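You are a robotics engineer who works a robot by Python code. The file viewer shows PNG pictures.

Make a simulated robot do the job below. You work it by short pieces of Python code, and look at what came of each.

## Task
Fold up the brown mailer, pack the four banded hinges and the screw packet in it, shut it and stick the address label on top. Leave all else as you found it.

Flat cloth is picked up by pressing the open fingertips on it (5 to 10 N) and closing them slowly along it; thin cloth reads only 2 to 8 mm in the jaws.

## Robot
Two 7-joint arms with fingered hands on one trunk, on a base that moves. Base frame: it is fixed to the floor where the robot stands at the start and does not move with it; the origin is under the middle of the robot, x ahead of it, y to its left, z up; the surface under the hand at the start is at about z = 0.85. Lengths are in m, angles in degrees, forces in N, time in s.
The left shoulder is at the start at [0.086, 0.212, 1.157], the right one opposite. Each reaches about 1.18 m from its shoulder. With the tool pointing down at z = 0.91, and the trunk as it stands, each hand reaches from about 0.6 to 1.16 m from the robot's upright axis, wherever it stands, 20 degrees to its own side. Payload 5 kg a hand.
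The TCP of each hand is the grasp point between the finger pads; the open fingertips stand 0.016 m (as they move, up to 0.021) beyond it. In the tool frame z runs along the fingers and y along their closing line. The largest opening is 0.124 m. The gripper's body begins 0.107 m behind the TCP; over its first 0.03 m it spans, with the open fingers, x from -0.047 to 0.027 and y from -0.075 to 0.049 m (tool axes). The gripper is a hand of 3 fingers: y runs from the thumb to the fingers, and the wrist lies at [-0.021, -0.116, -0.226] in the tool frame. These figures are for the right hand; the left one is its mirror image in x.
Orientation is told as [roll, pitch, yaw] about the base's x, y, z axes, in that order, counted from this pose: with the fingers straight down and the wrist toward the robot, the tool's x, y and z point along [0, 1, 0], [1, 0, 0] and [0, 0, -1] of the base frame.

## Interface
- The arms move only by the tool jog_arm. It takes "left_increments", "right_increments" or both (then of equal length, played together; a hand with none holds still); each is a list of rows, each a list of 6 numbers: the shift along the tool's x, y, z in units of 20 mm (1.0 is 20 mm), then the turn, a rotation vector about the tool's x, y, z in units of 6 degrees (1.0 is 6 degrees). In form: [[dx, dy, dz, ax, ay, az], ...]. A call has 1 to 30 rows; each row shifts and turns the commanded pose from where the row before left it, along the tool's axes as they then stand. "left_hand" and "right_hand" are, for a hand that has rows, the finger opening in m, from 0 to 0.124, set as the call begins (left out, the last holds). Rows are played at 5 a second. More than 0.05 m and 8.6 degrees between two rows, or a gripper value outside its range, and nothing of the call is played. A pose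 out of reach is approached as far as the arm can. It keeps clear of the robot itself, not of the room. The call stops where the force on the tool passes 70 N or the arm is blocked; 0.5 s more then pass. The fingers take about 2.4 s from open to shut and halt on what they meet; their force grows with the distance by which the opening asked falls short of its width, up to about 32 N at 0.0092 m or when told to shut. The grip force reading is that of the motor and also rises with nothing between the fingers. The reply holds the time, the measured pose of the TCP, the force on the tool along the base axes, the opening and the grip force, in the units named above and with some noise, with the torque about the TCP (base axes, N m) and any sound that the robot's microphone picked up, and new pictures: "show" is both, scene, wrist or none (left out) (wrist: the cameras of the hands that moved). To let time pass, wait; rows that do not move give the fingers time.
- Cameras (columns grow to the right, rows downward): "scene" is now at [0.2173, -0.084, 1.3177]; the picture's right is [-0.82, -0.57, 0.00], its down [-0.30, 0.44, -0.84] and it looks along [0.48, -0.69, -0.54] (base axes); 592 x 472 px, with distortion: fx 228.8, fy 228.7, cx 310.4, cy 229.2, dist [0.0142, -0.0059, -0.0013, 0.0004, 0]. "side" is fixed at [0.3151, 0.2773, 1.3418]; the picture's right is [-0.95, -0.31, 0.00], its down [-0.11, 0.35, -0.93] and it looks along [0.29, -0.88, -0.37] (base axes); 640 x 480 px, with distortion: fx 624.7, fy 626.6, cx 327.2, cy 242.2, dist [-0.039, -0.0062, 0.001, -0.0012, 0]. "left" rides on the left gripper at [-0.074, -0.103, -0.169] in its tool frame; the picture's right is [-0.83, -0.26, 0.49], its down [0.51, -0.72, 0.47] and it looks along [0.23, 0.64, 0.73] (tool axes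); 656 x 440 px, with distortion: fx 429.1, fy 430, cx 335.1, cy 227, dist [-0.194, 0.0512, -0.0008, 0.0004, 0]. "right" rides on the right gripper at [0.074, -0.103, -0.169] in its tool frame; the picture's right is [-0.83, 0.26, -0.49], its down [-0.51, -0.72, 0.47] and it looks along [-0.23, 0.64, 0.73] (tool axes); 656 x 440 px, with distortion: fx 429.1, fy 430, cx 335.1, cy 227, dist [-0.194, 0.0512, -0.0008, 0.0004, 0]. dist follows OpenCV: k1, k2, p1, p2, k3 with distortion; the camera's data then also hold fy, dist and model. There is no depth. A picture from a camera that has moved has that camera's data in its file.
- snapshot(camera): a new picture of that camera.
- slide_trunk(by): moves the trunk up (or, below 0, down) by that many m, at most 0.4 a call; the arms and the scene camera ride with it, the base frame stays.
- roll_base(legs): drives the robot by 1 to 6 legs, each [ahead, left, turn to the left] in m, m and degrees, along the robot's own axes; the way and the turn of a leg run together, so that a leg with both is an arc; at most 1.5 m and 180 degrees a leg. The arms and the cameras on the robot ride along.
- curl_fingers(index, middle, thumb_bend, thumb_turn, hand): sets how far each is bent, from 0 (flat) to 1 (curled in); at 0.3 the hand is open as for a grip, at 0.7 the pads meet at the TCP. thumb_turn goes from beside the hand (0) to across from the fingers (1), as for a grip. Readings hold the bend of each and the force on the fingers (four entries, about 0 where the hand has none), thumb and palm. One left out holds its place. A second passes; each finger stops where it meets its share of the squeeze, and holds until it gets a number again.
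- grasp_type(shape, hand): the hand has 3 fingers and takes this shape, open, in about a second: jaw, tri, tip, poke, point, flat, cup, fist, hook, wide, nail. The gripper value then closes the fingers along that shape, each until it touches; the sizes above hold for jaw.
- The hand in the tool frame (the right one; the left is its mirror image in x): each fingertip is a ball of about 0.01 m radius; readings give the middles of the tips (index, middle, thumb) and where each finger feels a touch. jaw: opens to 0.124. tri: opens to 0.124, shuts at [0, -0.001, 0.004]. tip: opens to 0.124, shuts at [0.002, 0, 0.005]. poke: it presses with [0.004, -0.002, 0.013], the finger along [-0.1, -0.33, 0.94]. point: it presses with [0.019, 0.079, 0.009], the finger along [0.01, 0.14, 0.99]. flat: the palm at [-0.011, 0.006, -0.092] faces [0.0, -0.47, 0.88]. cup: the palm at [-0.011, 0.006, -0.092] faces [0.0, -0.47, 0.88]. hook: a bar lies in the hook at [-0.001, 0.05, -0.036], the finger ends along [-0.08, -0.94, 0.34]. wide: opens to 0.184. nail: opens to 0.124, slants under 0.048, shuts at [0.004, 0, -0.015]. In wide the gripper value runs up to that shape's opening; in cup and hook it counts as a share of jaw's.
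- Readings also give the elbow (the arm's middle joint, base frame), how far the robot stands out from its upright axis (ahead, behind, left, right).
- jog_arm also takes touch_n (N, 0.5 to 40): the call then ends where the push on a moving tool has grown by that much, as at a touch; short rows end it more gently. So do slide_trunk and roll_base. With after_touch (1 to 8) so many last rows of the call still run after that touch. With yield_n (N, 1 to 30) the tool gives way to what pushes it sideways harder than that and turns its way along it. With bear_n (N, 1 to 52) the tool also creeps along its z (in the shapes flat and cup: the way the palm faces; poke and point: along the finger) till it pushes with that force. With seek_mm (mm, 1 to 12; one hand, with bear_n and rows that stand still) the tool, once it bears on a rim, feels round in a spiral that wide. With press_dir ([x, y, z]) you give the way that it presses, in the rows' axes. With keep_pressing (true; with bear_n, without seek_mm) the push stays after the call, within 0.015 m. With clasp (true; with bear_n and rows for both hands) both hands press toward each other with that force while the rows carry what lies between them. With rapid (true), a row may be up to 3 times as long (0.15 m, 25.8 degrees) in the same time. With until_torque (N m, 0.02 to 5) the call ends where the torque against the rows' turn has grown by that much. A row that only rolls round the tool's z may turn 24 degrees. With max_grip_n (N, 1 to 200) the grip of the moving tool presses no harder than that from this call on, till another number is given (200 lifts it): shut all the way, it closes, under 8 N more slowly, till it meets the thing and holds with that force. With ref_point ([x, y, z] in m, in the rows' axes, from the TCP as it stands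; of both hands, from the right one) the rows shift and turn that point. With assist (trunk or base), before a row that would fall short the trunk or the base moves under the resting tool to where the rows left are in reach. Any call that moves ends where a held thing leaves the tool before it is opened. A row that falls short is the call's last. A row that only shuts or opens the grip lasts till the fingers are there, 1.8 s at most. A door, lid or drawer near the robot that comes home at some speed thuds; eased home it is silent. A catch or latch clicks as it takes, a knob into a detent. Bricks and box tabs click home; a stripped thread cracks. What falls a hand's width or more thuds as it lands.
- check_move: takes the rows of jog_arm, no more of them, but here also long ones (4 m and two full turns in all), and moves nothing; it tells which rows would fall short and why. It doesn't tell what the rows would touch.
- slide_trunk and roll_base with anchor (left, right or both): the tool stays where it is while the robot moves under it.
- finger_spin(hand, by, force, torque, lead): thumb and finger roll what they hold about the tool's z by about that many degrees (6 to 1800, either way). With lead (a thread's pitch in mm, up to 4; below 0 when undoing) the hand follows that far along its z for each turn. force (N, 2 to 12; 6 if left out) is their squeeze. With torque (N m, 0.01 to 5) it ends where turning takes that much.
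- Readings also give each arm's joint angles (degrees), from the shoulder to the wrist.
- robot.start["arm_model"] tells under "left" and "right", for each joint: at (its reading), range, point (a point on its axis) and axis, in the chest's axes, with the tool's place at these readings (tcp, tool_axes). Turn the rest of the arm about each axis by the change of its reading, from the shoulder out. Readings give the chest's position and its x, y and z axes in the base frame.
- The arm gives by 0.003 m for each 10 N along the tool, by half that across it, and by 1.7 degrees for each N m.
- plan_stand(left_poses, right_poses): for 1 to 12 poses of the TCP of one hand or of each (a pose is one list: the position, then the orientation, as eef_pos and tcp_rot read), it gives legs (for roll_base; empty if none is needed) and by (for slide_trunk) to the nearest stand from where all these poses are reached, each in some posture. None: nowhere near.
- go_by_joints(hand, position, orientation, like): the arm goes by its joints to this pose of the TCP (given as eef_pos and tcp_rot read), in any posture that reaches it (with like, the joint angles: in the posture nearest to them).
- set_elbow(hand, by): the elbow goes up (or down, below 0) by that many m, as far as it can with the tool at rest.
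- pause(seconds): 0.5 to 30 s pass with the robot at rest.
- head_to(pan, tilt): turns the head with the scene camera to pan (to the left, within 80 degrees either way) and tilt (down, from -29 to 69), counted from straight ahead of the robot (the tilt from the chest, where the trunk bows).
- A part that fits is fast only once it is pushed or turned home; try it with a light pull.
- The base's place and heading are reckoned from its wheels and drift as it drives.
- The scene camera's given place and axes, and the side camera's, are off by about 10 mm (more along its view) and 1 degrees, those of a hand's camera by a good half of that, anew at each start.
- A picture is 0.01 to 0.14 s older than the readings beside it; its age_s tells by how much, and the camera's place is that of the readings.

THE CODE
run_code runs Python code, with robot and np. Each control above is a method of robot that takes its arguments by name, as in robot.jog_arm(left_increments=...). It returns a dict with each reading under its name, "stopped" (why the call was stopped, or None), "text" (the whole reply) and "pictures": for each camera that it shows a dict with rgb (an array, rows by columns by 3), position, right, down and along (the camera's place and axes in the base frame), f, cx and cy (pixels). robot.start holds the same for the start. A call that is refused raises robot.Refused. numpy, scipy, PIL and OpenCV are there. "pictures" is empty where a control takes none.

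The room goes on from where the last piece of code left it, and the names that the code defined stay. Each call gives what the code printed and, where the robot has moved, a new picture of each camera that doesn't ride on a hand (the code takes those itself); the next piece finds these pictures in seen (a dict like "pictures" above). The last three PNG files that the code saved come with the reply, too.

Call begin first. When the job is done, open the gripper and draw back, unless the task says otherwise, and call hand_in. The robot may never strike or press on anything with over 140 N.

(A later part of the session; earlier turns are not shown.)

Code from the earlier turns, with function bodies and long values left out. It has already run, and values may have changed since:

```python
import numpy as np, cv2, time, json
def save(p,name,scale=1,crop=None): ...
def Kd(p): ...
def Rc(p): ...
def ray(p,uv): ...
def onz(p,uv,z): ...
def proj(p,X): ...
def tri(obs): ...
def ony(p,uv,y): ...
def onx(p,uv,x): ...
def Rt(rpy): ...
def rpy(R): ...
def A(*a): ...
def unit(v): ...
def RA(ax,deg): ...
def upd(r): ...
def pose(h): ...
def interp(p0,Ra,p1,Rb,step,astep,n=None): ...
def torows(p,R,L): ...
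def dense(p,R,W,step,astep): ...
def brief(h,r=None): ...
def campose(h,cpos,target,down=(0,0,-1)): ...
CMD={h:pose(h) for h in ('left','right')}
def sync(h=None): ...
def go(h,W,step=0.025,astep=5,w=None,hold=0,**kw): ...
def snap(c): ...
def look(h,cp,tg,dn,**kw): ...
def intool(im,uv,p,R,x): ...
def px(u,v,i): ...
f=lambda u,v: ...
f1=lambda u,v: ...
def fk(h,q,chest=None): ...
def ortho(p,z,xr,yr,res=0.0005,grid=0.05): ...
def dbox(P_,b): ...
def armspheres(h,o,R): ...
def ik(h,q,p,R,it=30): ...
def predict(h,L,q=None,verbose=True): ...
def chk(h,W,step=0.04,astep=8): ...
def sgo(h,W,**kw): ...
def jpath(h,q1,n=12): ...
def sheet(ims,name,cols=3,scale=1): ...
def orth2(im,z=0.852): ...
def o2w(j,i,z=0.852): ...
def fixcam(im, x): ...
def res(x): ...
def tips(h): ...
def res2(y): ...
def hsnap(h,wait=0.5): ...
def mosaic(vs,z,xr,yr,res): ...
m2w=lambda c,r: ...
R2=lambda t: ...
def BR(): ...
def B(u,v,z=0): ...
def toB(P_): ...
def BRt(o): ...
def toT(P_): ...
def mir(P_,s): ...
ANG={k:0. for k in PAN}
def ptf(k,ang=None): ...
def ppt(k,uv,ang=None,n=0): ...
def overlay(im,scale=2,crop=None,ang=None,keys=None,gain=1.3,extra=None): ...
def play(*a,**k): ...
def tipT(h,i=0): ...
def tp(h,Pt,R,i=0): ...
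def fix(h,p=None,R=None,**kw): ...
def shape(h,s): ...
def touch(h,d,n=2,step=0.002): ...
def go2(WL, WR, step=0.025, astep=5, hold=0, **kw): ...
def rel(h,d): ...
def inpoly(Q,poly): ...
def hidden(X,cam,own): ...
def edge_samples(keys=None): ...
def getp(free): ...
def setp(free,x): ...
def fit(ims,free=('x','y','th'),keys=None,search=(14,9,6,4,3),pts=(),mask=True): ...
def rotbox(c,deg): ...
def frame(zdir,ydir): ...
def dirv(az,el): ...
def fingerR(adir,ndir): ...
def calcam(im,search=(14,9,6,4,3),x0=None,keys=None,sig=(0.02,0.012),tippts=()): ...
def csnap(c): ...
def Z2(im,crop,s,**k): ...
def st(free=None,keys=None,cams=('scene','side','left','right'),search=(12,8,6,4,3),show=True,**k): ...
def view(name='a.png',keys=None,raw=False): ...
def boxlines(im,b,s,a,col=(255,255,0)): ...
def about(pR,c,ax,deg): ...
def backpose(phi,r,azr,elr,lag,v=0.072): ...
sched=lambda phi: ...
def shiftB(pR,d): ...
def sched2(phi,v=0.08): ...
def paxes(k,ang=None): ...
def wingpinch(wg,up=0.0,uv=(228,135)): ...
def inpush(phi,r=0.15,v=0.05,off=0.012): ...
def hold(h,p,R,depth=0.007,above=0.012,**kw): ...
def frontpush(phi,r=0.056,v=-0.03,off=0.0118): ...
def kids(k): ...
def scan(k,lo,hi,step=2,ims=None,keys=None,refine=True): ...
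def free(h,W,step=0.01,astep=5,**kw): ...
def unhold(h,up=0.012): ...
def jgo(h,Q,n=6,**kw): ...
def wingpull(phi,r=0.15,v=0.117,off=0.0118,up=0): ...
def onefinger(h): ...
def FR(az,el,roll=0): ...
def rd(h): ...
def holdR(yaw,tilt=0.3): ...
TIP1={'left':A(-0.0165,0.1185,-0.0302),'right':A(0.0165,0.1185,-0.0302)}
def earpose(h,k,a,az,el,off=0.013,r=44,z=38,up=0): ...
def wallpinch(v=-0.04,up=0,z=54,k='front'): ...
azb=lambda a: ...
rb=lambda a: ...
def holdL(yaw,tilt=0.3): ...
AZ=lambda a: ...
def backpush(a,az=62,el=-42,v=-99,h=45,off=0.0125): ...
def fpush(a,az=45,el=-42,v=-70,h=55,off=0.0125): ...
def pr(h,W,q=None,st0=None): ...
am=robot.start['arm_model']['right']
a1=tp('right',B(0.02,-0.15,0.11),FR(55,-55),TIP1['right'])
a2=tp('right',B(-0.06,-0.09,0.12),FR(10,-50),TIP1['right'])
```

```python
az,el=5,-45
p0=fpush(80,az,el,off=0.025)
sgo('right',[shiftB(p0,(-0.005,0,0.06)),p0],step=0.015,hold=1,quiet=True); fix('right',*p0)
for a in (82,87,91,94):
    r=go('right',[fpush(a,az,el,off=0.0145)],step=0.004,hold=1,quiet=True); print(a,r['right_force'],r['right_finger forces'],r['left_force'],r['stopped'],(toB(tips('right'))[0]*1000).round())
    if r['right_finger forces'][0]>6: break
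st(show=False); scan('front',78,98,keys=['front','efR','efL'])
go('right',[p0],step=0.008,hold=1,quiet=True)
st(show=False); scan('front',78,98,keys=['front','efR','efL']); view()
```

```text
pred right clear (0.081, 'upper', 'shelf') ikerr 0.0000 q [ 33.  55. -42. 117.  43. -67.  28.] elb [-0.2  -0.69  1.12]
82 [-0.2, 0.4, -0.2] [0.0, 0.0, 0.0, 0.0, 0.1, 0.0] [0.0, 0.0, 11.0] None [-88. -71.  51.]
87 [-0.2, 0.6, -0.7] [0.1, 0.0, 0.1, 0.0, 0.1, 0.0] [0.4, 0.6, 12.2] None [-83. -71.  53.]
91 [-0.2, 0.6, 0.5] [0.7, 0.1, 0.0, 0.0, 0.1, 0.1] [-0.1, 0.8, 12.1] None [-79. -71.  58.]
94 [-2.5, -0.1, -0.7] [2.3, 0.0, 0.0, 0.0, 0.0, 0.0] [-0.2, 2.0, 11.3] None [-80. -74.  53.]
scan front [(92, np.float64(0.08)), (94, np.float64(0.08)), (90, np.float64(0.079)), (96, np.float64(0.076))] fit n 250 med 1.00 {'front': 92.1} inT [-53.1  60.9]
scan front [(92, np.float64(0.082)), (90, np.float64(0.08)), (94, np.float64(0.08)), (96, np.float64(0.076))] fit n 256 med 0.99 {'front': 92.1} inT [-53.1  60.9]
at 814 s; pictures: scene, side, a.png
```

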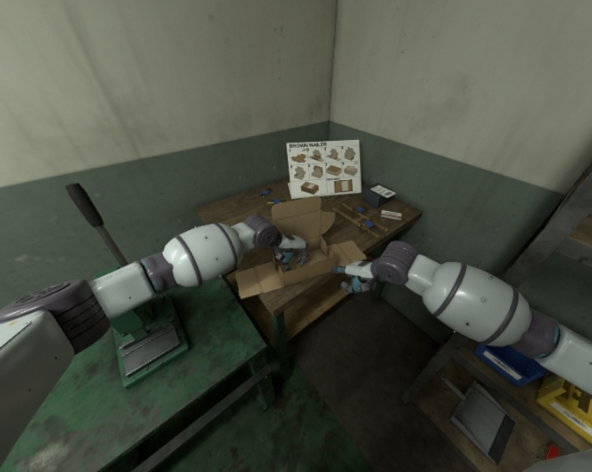

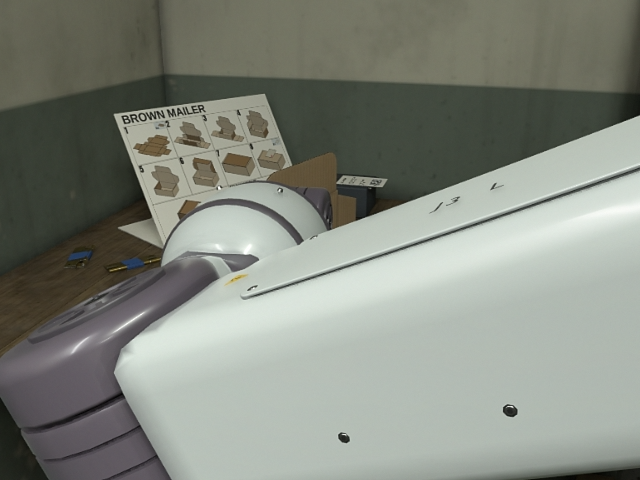

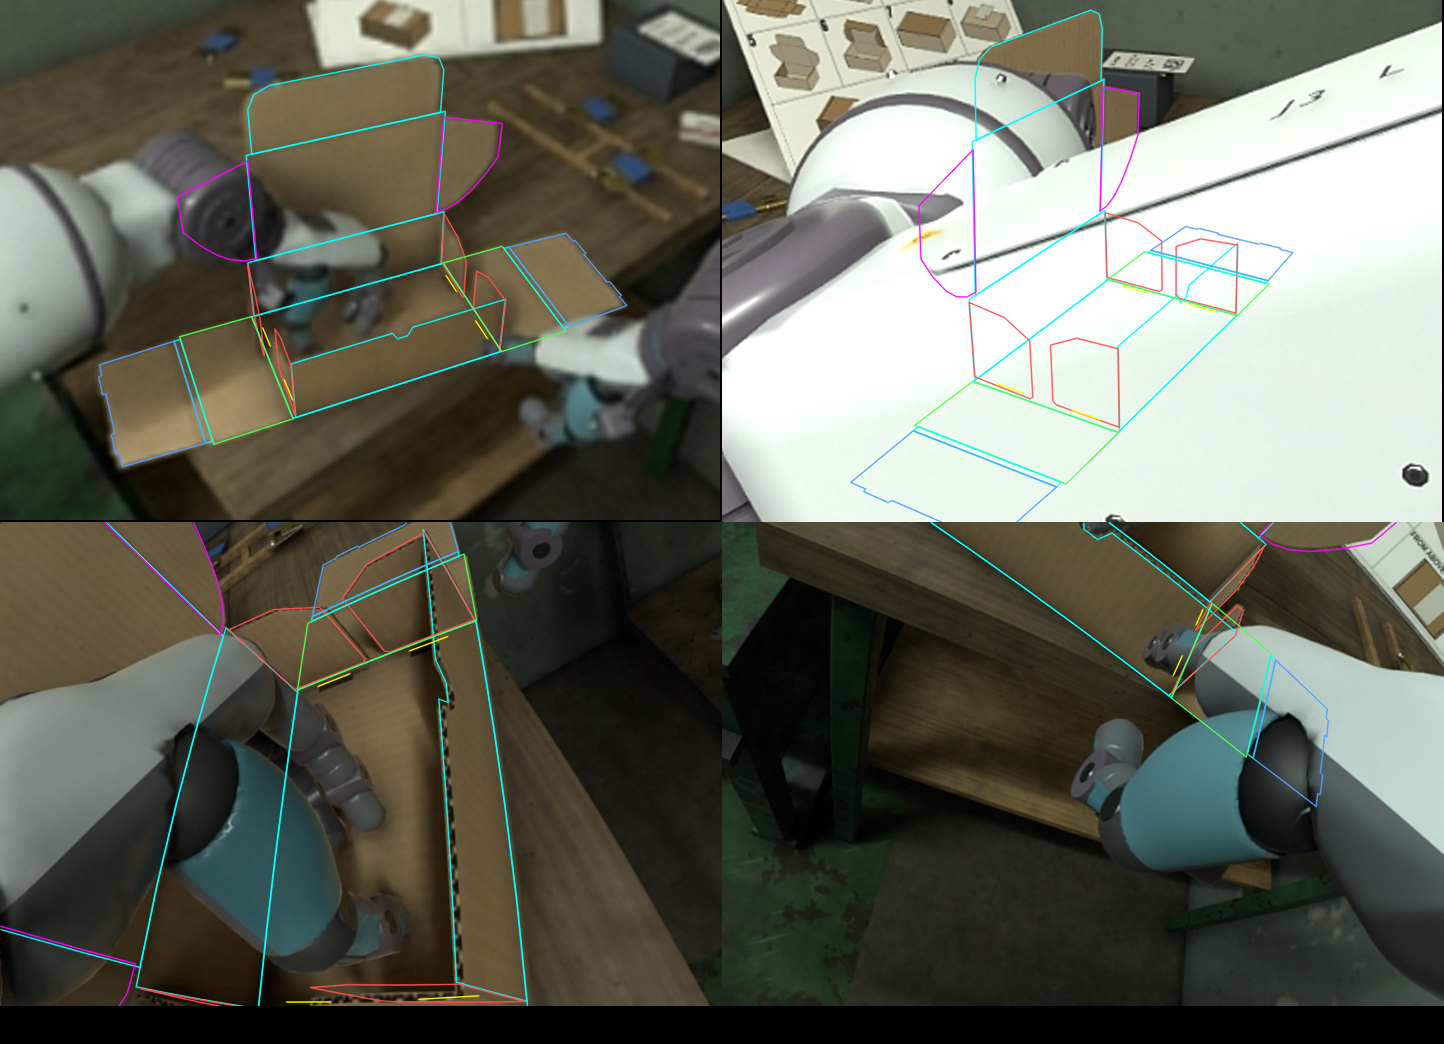

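```python
def flapP(s,ow,phi=0,r=0.137,off=0.0118,u=-0.046):
    """finger centre outside the side flap; s=+1 left,-1 right; r along the flat flap from the base crease"""
    L='L' if s>0 else 'R'
    a=dict(ANG); a['ow'+L]=ow; a['st'+L]=phi/2; a['iw'+L]=phi/2
    return ppt('iw'+L,(u*1000,s*(107.5+r*1000)),a,-off)[0]
for az,el in ((0,-35),(-10,-35),(-10,-30),(-20,-30)):
    R_=FR(az,el)
    sc=tp('right',B(-0.046,-0.243,-0.028),R_,TIP1['right'])
    W=[shiftB(CMD['right'],(-0.02,0,0)),shiftB(sc,(-0.05,0.06,0.05)),shiftB(sc,(-0.05,0,0)),sc]
    print(az,el,pr('right',W), toT(B(-0.046,-0.243,-0.028)))
    W+=[tp('right',flapP(-1,a),R_,TIP1['right']) for a in (10,30,60,90)]+[tp('right',flapP(-1,90,p_),R_,TIP1['right']) for p_ in (30,60,90)]
    print('    ',pr('right',W))
```

```text
0 -35 ((0.034, 'fore', 'shelf'), np.float64(0.0), [30.0, 56.0, -40.0, 94.0, 47.0, -40.0, 15.0], [-0.22, -0.68, 1.11]) [-0.1661 -0.1591 -0.026 ]
     ((0.029, 'fore', 'shelf'), np.float64(0.0), [34.0, 49.0, -42.0, 118.0, 31.0, -65.0, 37.0], [-0.17, -0.67, 1.08])
-10 -35 ((0.067, 'fore', 'shelf'), np.float64(0.0), [27.0, 53.0, -38.0, 98.0, 33.0, -46.0, 33.0], [-0.22, -0.67, 1.09]) [-0.1661 -0.1591 -0.026 ]
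     ((0.062, 'fore', 'shelf'), np.float64(0.0), [33.0, 45.0, -43.0, 120.0, 22.0, -74.0, 47.0], [-0.15, -0.65, 1.06])
-10 -30 ((0.074, 'fore', 'shelf'), np.float64(0.0), [24.0, 53.0, -37.0, 98.0, 26.0, -41.0, 37.0], [-0.23, -0.66, 1.09]) [-0.1661 -0.1591 -0.026 ]
     ((0.068, 'fore', 'shelf'), np.float64(0.0), [29.0, 45.0, -41.0, 120.0, 15.0, -69.0, 48.0], [-0.17, -0.64, 1.05])
-20 -30 ((0.097, 'upper', 'shelf'), np.float64(0.0), [23.0, 49.0, -36.0, 101.0, 15.0, -50.0, 50.0], [-0.22, -0.64, 1.06]) [-0.1661 -0.1591 -0.026 ]
     ((0.097, 'upper', 'shelf'), np.float64(0.0), [30.0, 39.0, -43.0, 121.0, 7.0, -79.0, 57.0], [-0.14, -0.61, 1.02])
at 814 s; pictures: none, as the robot has not moved
```

```python
R_=FR(-5,-33)
sc=tp('right',B(-0.046,-0.243,-0.030),R_,TIP1['right'])
W=[shiftB(CMD['right'],(-0.02,0,0)),shiftB(sc,(-0.055,0.06,0.05)),shiftB(sc,(-0.05,0,0))]
sgo('right',W,step=0.02,hold=1,quiet=True); fix('right',*W[-1])
r=go('right',[sc],step=0.005,hold=1,touch_n=2.5,quiet=True); brief('right'); print((toB(tips('right'))*1000).round())
st()
```

```text
pred right clear (0.059, 'fore', 'shelf') ikerr 0.0000 q [ 21.  59. -37. 101.  35. -38.  31.] elb [-0.26 -0.68  1.12]
right pos [0.342, -0.7415, 0.7819] rot [0.0, -4.8, -18.6] F [-0.4, 0.9, 0.1] w 0.0674 ff [0.0, 0.0, 0.1, 0.0, 0.0, 0.0] elb [-0.2184, -0.6728, 1.098] q [26.8, 54.3, -38.1, 95.6, 37.6, -40.2, 25.2] 
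[[ -46. -245.  -31.]
 [-178. -264.   -1.]
 [-127. -231.  -35.]]
at 820 s; pictures: scene, side, a.png
```

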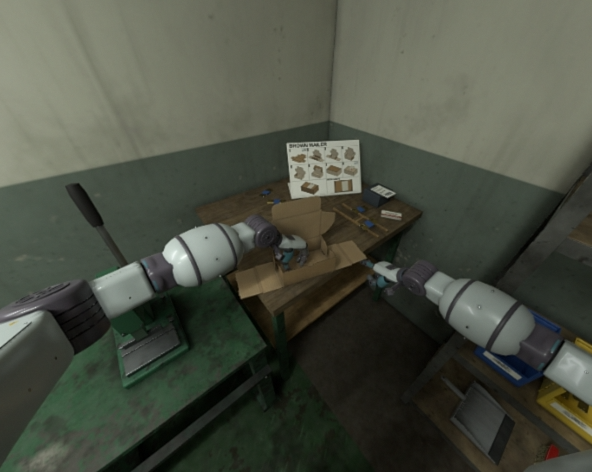

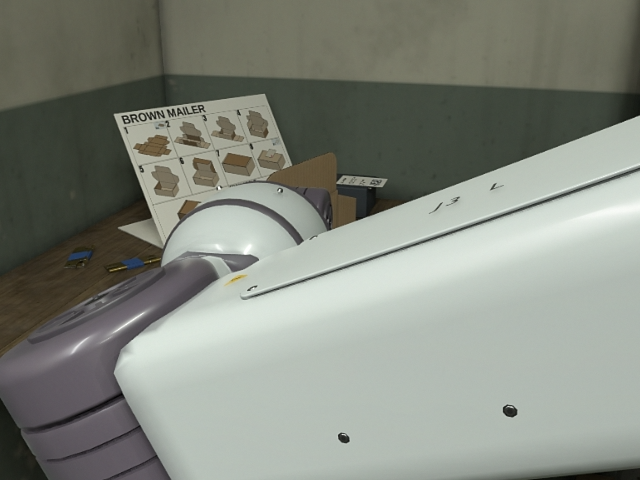

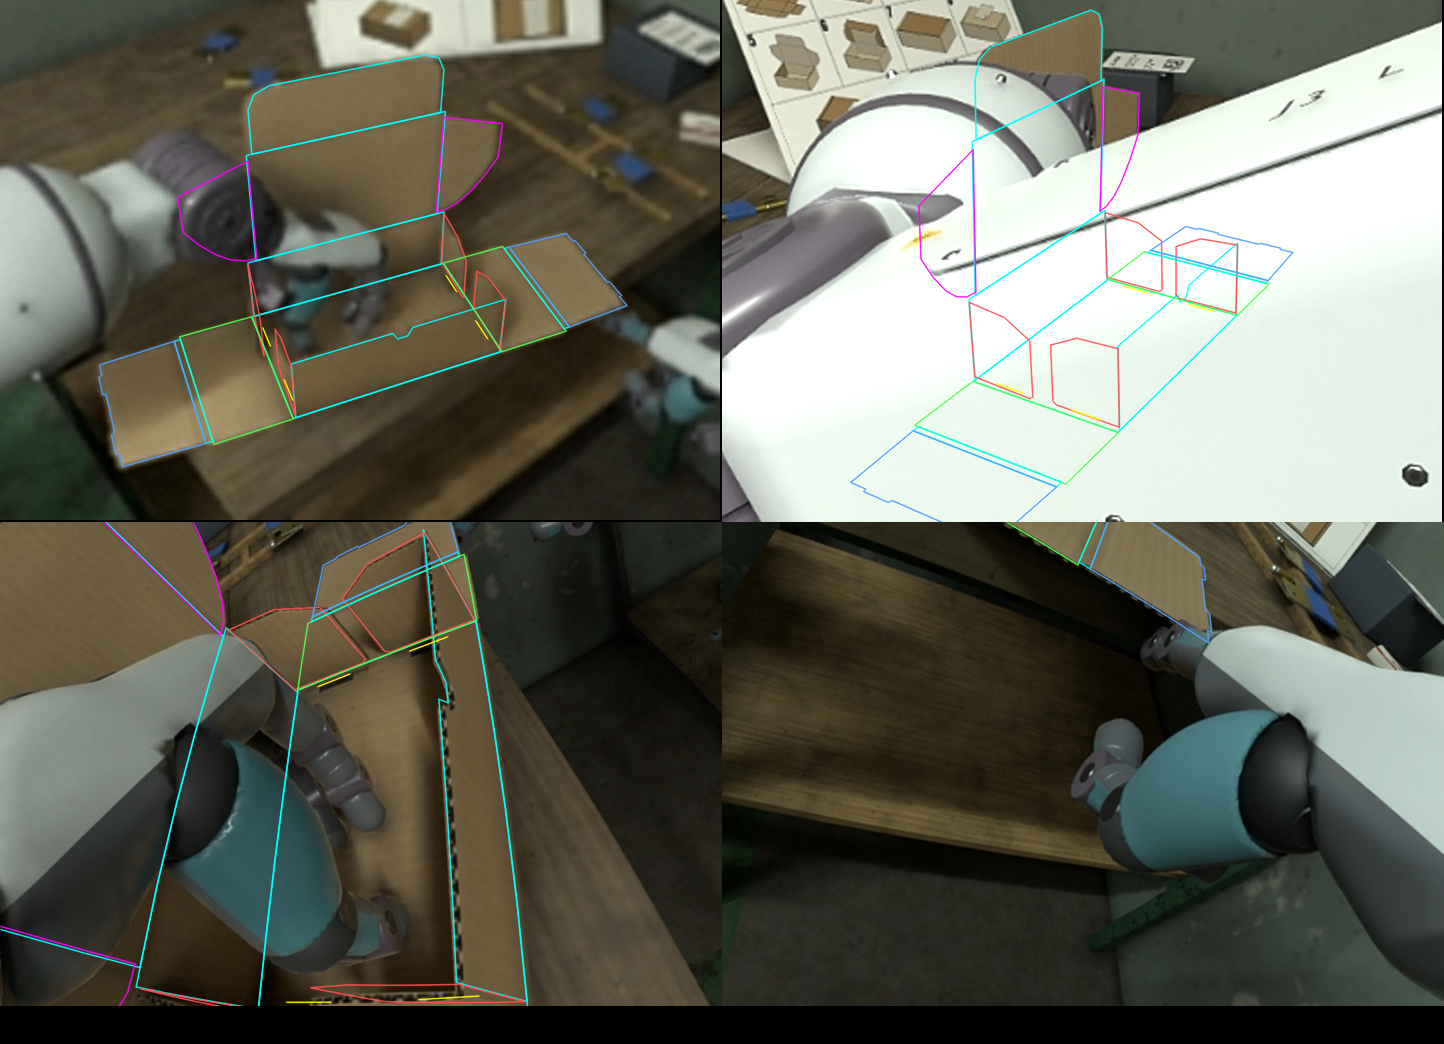

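```python
T1=TIP1['right']
W=[tp('right',B(-0.046,-0.243,z),R_,T1) for z in (-0.012,0.005,0.02)]+[tp('right',flapP(-1,a,r=0.126,u=-0.040,off=0.013),FR(np.interp(a,[20,60],[-5,5]),-33),T1) for a in (25,35,45,55,65,72)]
print(pr('right',W))
for w_ in W:
    r=go('right',[w_],step=0.008,quiet=True); print(r['right_force'],r['right_finger forces'],r['left_force'],r['stopped'])
    if r['stopped'] or max(r['right_finger forces'])>6: break
ANG['owR']=70
st(show=False); scan('owR',50,90,keys=['owR','stR','iwR']); view()
```

```text
((0.048, 'fore', 'shelf'), np.float64(0.0), [35.0, 59.0, -38.0, 110.0, 48.0, -52.0, 20.0], [-0.21, -0.7, 1.15])
[-0.3, -0.2, -0.8] [0.8, 0.0, 0.1, 0.0, 0.1, 0.0] [0.6, 0.2, 12.1] None
[-1.2, -0.2, -0.2] [0.3, 0.0, 0.1, 0.0, 0.1, 0.0] [1.1, 0.7, 10.7] None
[0.2, 0.1, 0.2] [0.9, 0.0, 0.0, 0.1, 0.0, 0.1] [1.3, -0.1, 11.8] None
[-0.9, -1.0, -0.1] [0.9, 0.0, 0.0, 0.0, 0.1, 0.0] [0.3, 0.2, 12.7] None
[0.1, -0.1, -0.1] [0.8, 0.1, 0.0, 0.0, 0.0, 0.0] [0.1, 0.9, 11.3] None
[-0.6, -0.6, 0.5] [0.8, 0.0, 0.0, 0.0, 0.0, 0.0] [-0.2, -0.3, 11.7] None
[-0.1, 0.1, -0.2] [0.8, 0.0, 0.0, 0.0, 0.1, 0.0] [1.5, 0.7, 11.9] None
[0.1, 0.0, -0.6] [0.5, 0.0, 0.0, 0.0, 0.0, 0.0] [0.1, 0.4, 12.0] None
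[-1.0, -0.4, -0.3] [0.5, 0.0, 0.0, 0.1, 0.1, 0.1] [-0.7, 0.2, 11.3] None
scan owR [(70, np.float64(0.097)), (68, np.float64(0.094)), (66, np.float64(0.091)), (72, np.float64(0.091))] fit n 165 med 1.00 {'owR': 70.9} inT [-53.1  60.9]
at 830 s; pictures: scene, side, a.png
```

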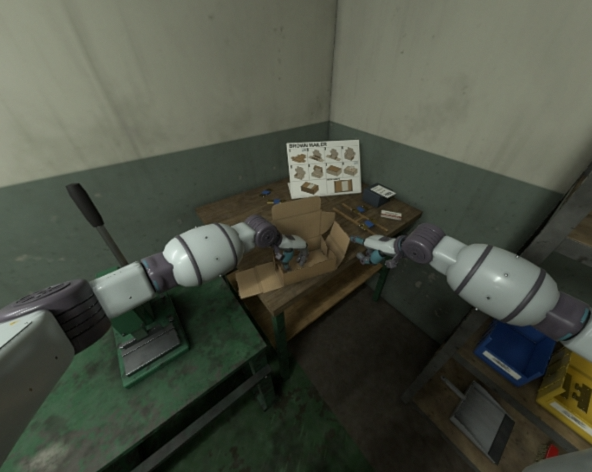

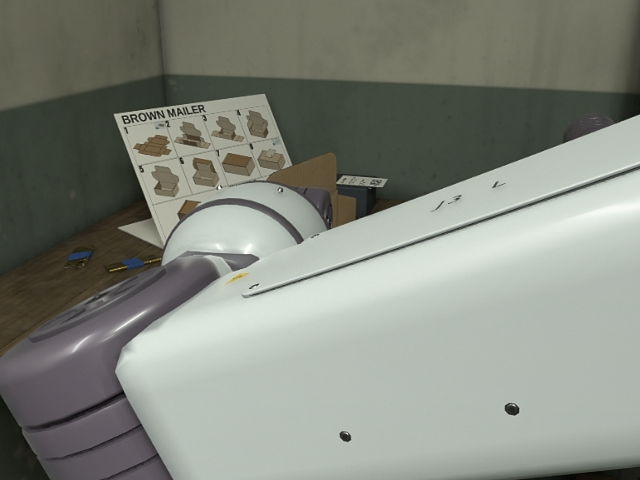

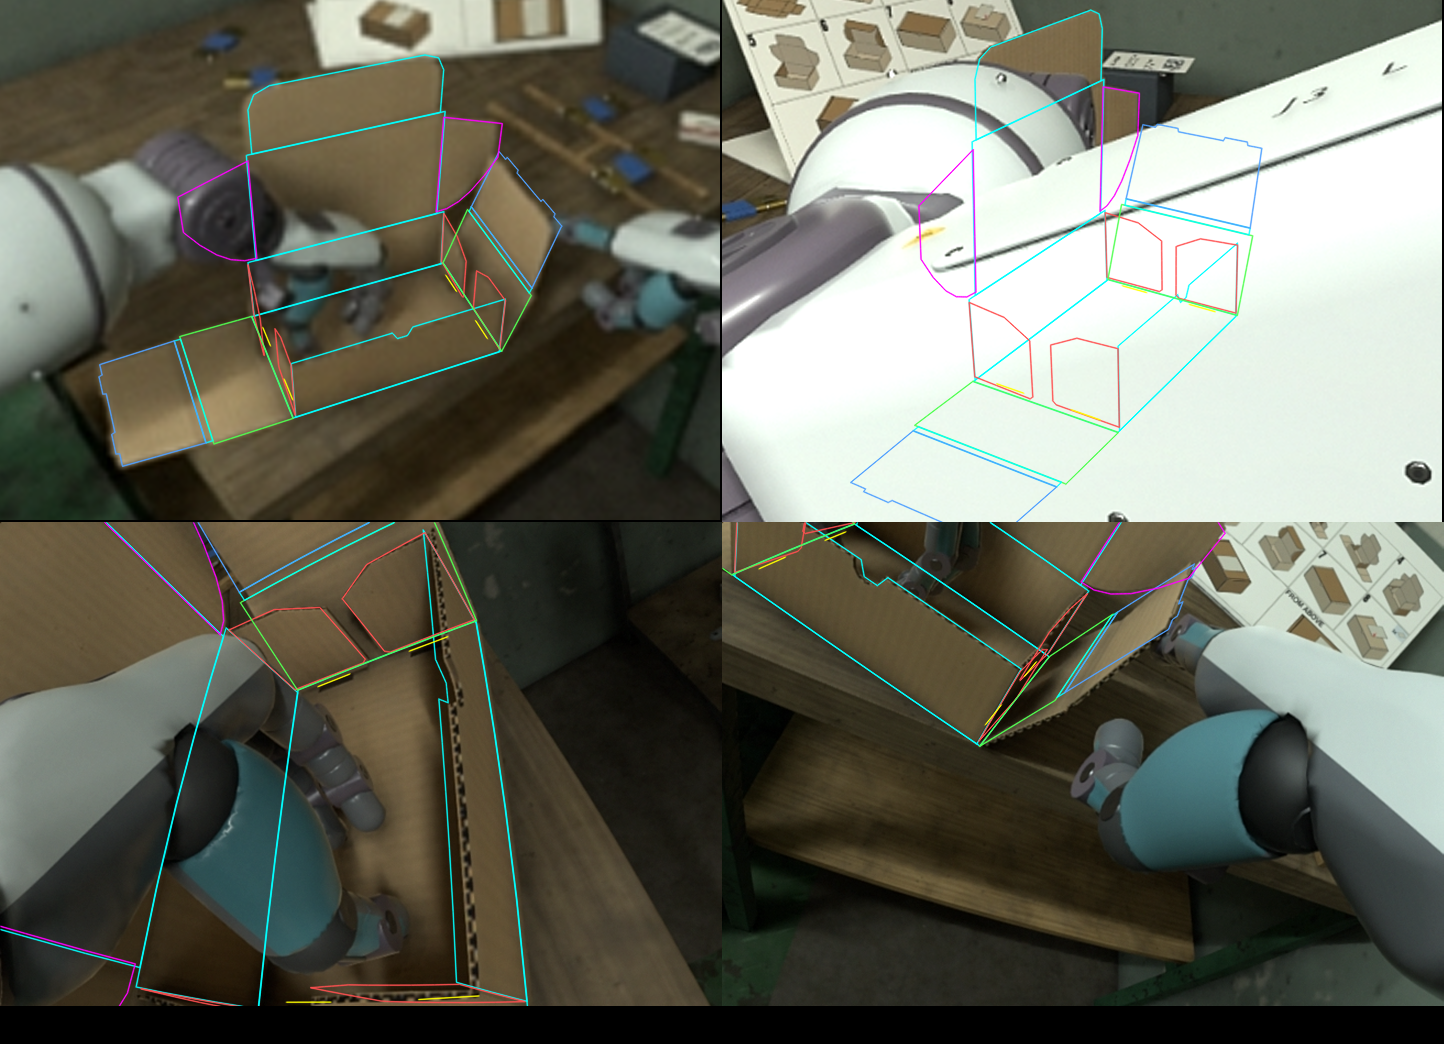

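```python
R_=FR(8,-33)
W=[tp('right',flapP(-1,a,r=0.130,u=-0.034,off=0.012),R_,T1) for a in (80,90)]+[tp('right',flapP(-1,90,p_,r=0.132,u=-0.030,off=0.012),R_,T1) for p_ in (12,24,36,48,60)]
print(pr('right',W))
for w_ in W:
    r=go('right',[w_],step=0.006,quiet=True); print(r['right_force'],r['right_finger forces'],r['left_force'],r['stopped'])
    if r['stopped'] or max(r['right_finger forces'])>8: break
ANG['owR']=90; ANG['stR']=28; ANG['iwR']=28
st(['owR','stR','iwR','front'],['owR','stR','iwR','front'],search=(10,7,5,3))
print((toB(tips('right'))*1000).round())
```

```text
((0.068, 'fore', 'shelf'), np.float64(0.0002), [37.0, 53.0, -42.0, 114.0, 42.0, -58.0, 24.0], [-0.17, -0.69, 1.11])
[0.6, -0.4, -0.4] [0.6, 0.1, 0.0, 0.0, 0.0, 0.0] [0.7, 0.3, 12.5] None
[0.4, -0.4, 0.4] [0.7, 0.0, 0.0, 0.1, 0.1, 0.1] [-0.2, 0.8, 12.9] None
[0.0, -0.9, 0.3] [0.7, 0.1, 0.1, 0.0, 0.1, 0.0] [0.2, 0.4, 12.0] None
[0.1, -0.7, 0.3] [0.6, 0.1, 0.0, 0.0, 0.1, 0.0] [0.3, -0.6, 11.8] None
[0.3, -0.4, 0.6] [1.1, 0.0, 0.0, 0.0, 0.0, 0.0] [0.4, -0.6, 10.7] None
[-1.4, -2.2, -0.1] [1.8, 0.0, 0.1, 0.0, 0.0, 0.1] [1.2, 0.1, 11.3] None
[-0.3, -3.0, 0.4] [2.2, 0.0, 0.1, 0.0, 0.1, 0.1] [0.5, 1.7, 12.2] None
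fit n 342 med 0.51 {'owR': 88.1, 'stR': 24.2, 'iwR': 30.3, 'front': 89.6} inT [-53.1  60.9]
[[ -27.  -72.  118.]
 [-155. -117.  144.]
 [-112.  -74.  111.]]
at 837 s; pictures: scene, side, a.png
```

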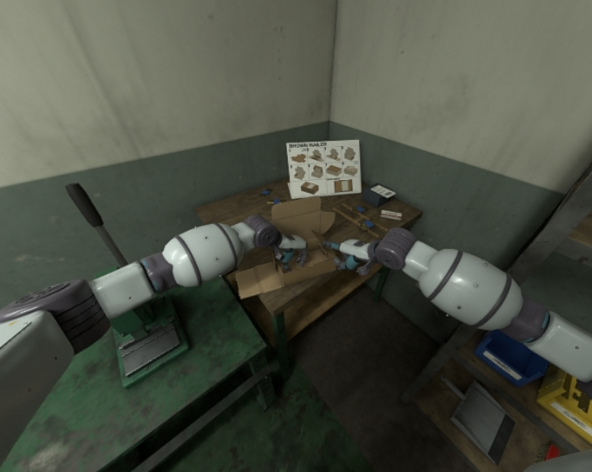

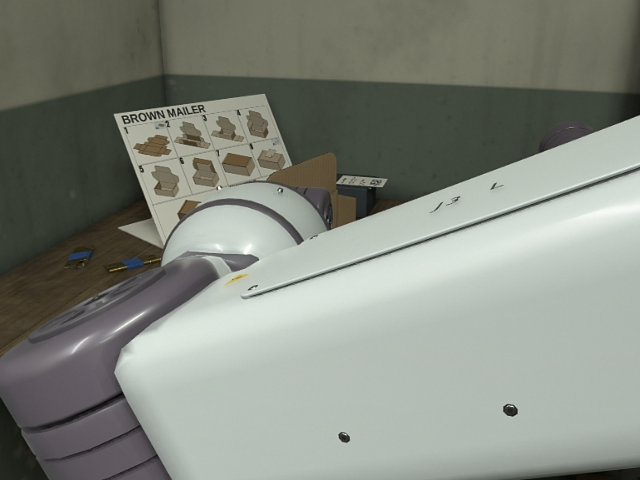

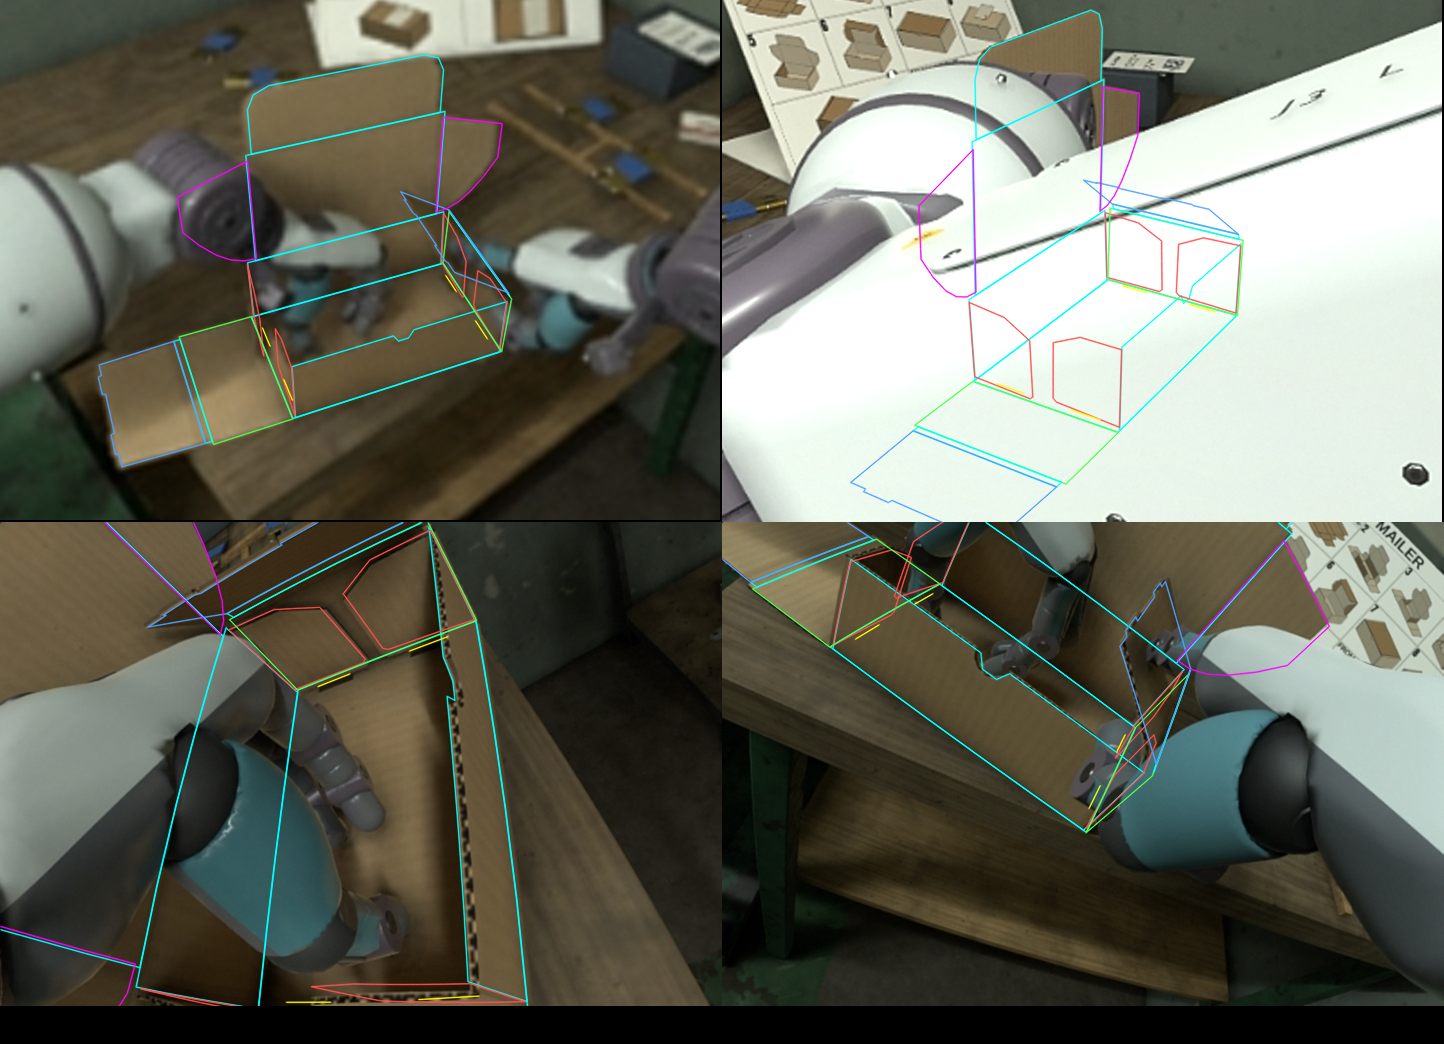

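```python
W=[tp('right',flapP(-1,90,p_,r=0.132,u=-0.030,off=0.012),R_,T1) for p_ in (70,80,90,100,108)]
for w_ in W:
    r=go('right',[w_],step=0.006,quiet=True); print(r['right_force'],r['right_finger forces'],r['left_force'],r['stopped'])
    if r['stopped'] or max(r['right_finger forces'])>8: break
ANG['owR']=89; ANG['stR']=52; ANG['iwR']=52
st(['owR','stR','iwR','front'],['owR','stR','iwR','front'],search=(10,7,5,3))
print((toB(tips('right'))*1000).round())
```

```text
[0.8, -0.2, 2.2] [2.3, 0.0, 0.1, 0.0, 0.0, 0.0] [0.4, 0.7, 10.6] None
[0.4, 0.6, 2.3] [2.0, 0.1, 0.0, 0.0, 0.0, 0.0] [0.1, 0.2, 11.1] None
[-0.3, -0.8, 1.0] [1.2, 0.0, 0.0, 0.0, 0.0, 0.0] [-0.5, 1.1, 12.1] None
[0.6, -0.2, 1.2] [1.3, 0.0, 0.0, 0.1, 0.0, 0.1] [-0.3, 0.5, 11.7] None
[2.4, 1.8, 3.6] [3.3, 0.0, 0.0, 0.0, 0.0, 0.0] [0.1, 0.0, 11.4] None
fit n 347 med 0.50 {'owR': 82.4, 'stR': 76.1, 'iwR': 34.6, 'front': 89.6} inT [-53.1  60.9]
[[ -31.  -58.   74.]
 [-156.  -98.  104.]
 [-113.  -54.   70.]]
at 842 s; pictures: scene, side, a.png
```

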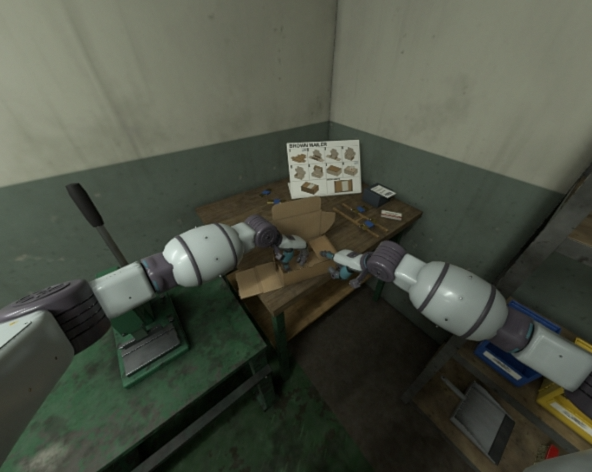

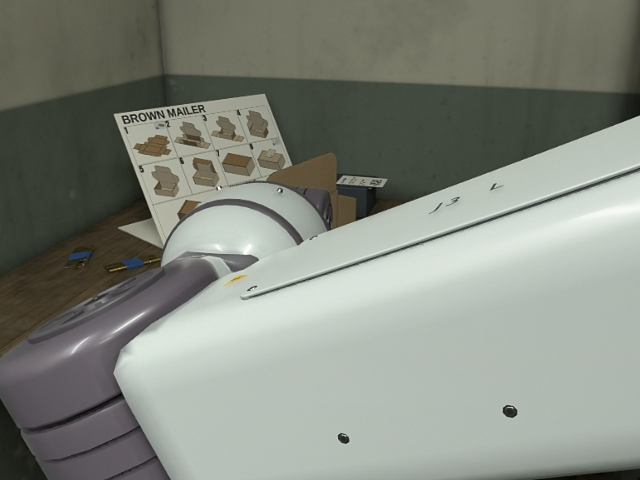

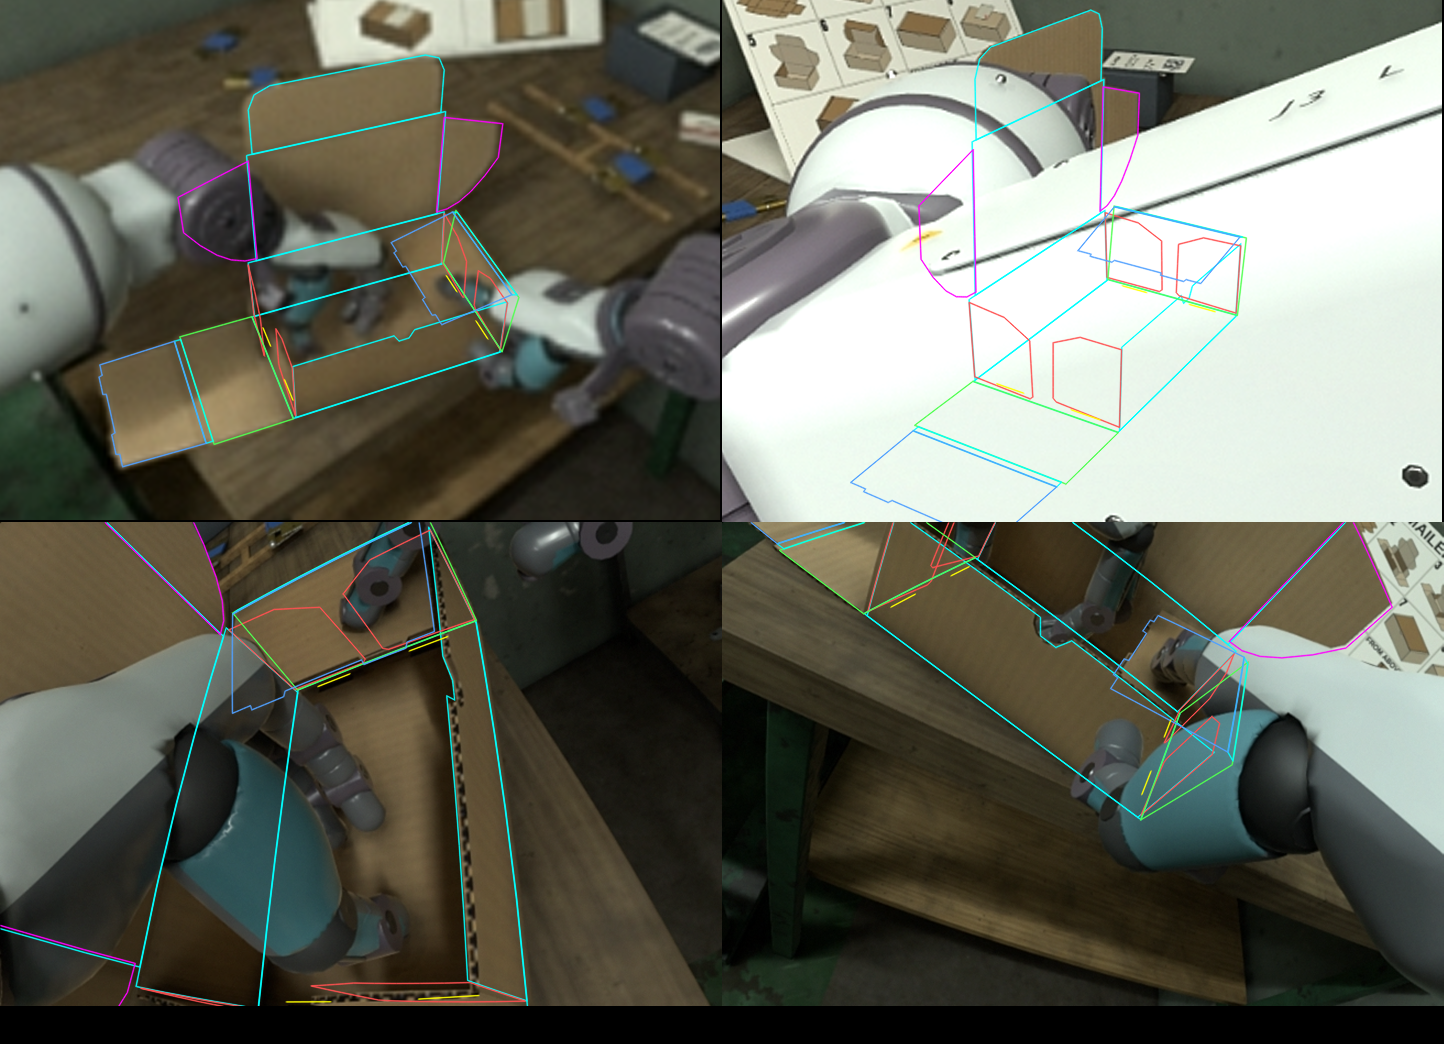

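```python
W=[tp('right',B(-0.030,v,z),R_,T1) for v,z in ((-0.058,0.09),(-0.07,0.115),(-0.095,0.135),(-0.13,0.15))]
for w_ in W:
    r=free('right',[w_],step=0.008); print(r['right_force'],r['right_finger forces'],r['left_force'],r['stopped'])
ANG['owR']=65; ANG['stR']=40; ANG['iwR']=30
st(show=False); scan('owR',50,90,keys=['owR']); scan('iwR',0,70,keys=['iwR']); fit(list(IM.values()),['owR','stR','iwR'],['owR','stR','iwR'],search=(6,4,3)); view()
```

```text
[1.0, 0.7, 0.7] [0.9, 0.1, 0.0, 0.0, 0.0, 0.0] [0.1, 0.4, 12.0] None
[0.7, -0.8, -0.1] [0.2, 0.1, 0.0, 0.0, 0.0, 0.0] [0.1, 1.2, 11.4] None
[-0.2, 0.1, 0.2] [0.0, 0.1, 0.0, 0.0, 0.1, 0.1] [0.0, 0.3, 12.4] None
[0.5, 0.3, -0.6] [0.1, 0.0, 0.0, 0.0, 0.0, 0.1] [-0.3, 0.2, 11.6] None
scan owR [(66, np.float64(0.095)), (68, np.float64(0.094)), (70, np.float64(0.093)), (64, np.float64(0.093))] fit n 73 med 1.00 {'owR': 68.1} inT [-53.1  60.9]
scan iwR [(28, np.float64(0.082)), (26, np.float64(0.082)), (24, np.float64(0.078)), (22, np.float64(0.071))] fit n 147 med 1.50 {'iwR': 27.2} inT [-53.1  60.9]
fit n 214 med 1.02 {'owR': 66.5, 'stR': 85.6, 'iwR': -20.3} inT [-53.1  60.9]
at 847 s; pictures: scene, side, a.png
```

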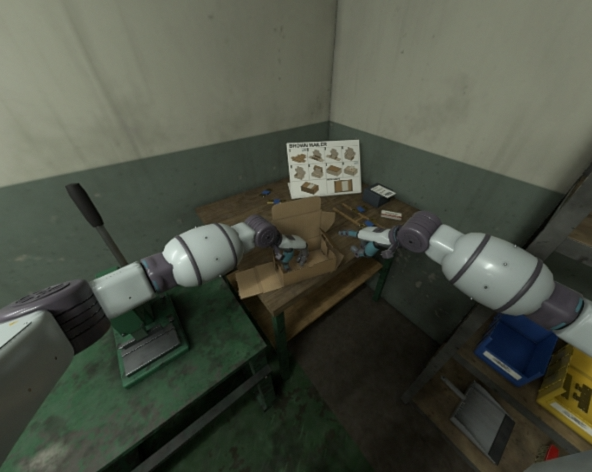

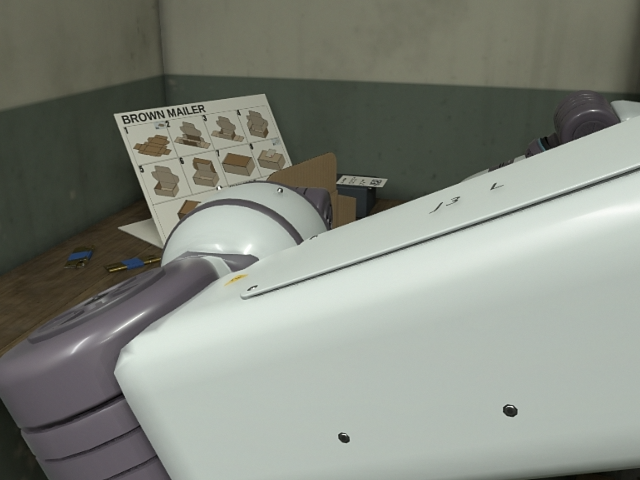

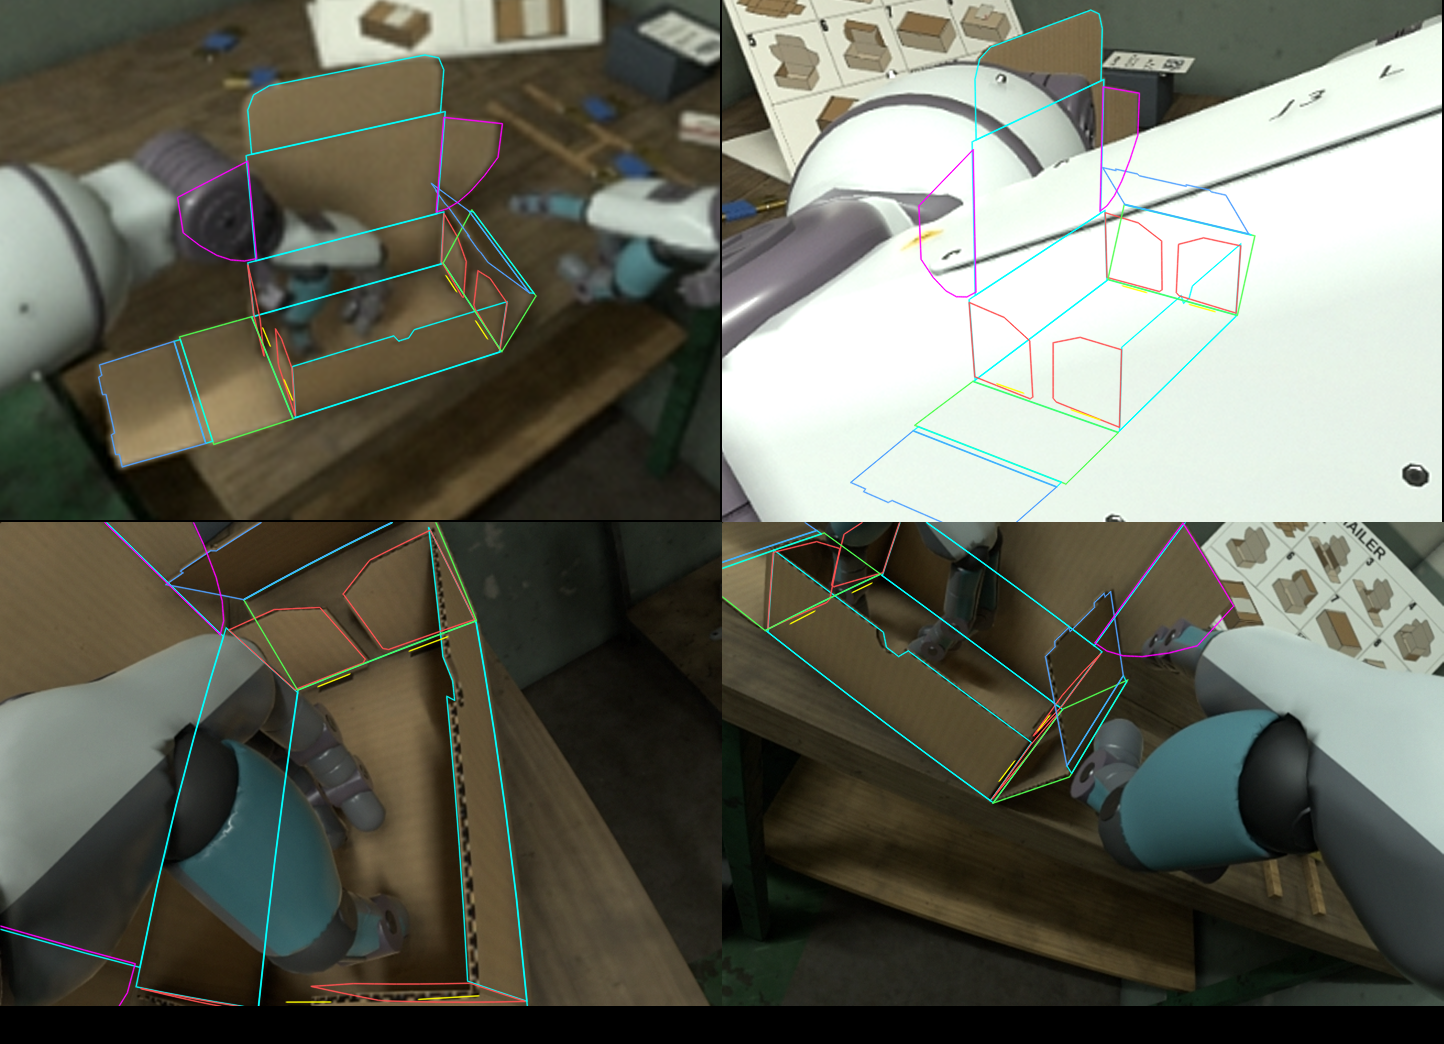

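```python
ANG['stR']=36; ANG['iwR']=30
def rollpose(s,phi,ow=90,r=0.048,zt=0.030,az=None,u=0.0,pit=None,d=None,tout=0.0145,zt0=0.007):
    """returns (pose,width). s=-1: right wall with right hand; s=+1: left wall with left hand"""
    Pf=toB(flapP(s,ow,phi,r=0.0795+r,u=u,off=0.012)); f=A(s*Pf[1],Pf[2])   # outward coordinate, z
    t=A(0.1075+tout,zt)
    if pit is not None: t=f-d*A(-np.cos(np.radians(pit)),-np.sin(np.radians(pit)))
    dd=f-t; pit=-np.degrees(np.arctan2(dd[1],-dd[0])); R=BRt((0,pit,-s*az)); m=(f+t)/2
    return (B(u,s*m[0],m[1])-R[:,2]*zt0,R),float(np.linalg.norm(dd)-0.021),pit
S0=rollpose(-1,50,67,az=78,pit=-38,d=0.095)
print(toB(S0[0][0]),S0[1:])
W=[(B(-0.08,-0.17,0.14),BRt((0,-15,35))),shiftB(S0[0],(-0.01,-0.03,0.03)),S0[0]]
print(pr('right',W))
for ph in (60,75,90,105,120,135,150,165,180):
    az=np.interp(ph,[90,150],[78,86])
    S=rollpose(-1,ph,88,az=az,pit=-38,d=0.092) if ph<90 else rollpose(-1,ph,az=az)
    W.append(S[0]); print(ph,(toB(S[0][0])*1000).round(),round(S[1],4),round(S[2]),pr('right',W))
```

```text
[-0.0009 -0.1665  0.0982] (0.07399999999999998, np.float64(-38.00000000000001))
((0.022, 'fore', 'shelf'), np.float64(0.0001), [67.0, 25.0, -37.0, 27.0, 118.0, -98.0, -103.0], [0.11, -0.64, 1.16])
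60 [  -1. -113.   92.] 0.071 -38 ((0.022, 'fore', 'shelf'), np.float64(0.0001), [61.0, 27.0, -36.0, 41.0, 119.0, -91.0, -97.0], [0.08, -0.63, 1.13])
75 [  -1. -105.   81.] 0.071 -38 ((0.022, 'fore', 'shelf'), np.float64(0.0001), [60.0, 26.0, -37.0, 41.0, 119.0, -90.0, -97.0], [0.08, -0.63, 1.12])
90 [ -1. -93.  65.] 0.0686 -42 ((0.022, 'fore', 'shelf'), np.float64(0.0001), [60.0, 24.0, -35.0, 36.0, 120.0, -92.0, -101.0], [0.09, -0.62, 1.11])
105 [ -1. -91.  59.] 0.062 -34 ((0.022, 'fore', 'shelf'), np.float64(0.0001), [61.0, 25.0, -39.0, 40.0, 116.0, -90.0, -98.0], [0.09, -0.62, 1.12])
120 [ -0. -91.  53.] 0.054 -26 ((0.022, 'fore', 'shelf'), np.float64(0.0001), [62.0, 26.0, -43.0, 44.0, 111.0, -88.0, -96.0], [0.09, -0.63, 1.13])
135 [ -0. -93.  47.] 0.0448 -18 ((0.022, 'fore', 'shelf'), np.float64(0.0001), [63.0, 27.0, -47.0, 47.0, 106.0, -87.0, -94.0], [0.09, -0.63, 1.14])
150 [ -0. -96.  42.] 0.0347 -10 ((0.022, 'fore', 'shelf'), np.float64(0.0001), [65.0, 27.0, -50.0, 50.0, 100.0, -86.0, -91.0], [0.09, -0.64, 1.15])
165 [  -0. -100.   37.] 0.0237 -1 ((0.022, 'fore', 'shelf'), np.float64(0.0001), [66.0, 28.0, -54.0, 54.0, 94.0, -84.0, -86.0], [0.09, -0.64, 1.15])
180 [   0. -105.   35.] 0.012 8 ((0.022, 'fore', 'shelf'), np.float64(0.0001), [68.0, 28.0, -59.0, 58.0, 88.0, -82.0, -81.0], [0.09, -0.65, 1.16])
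at 847 s; pictures: none, as the robot has not moved
```

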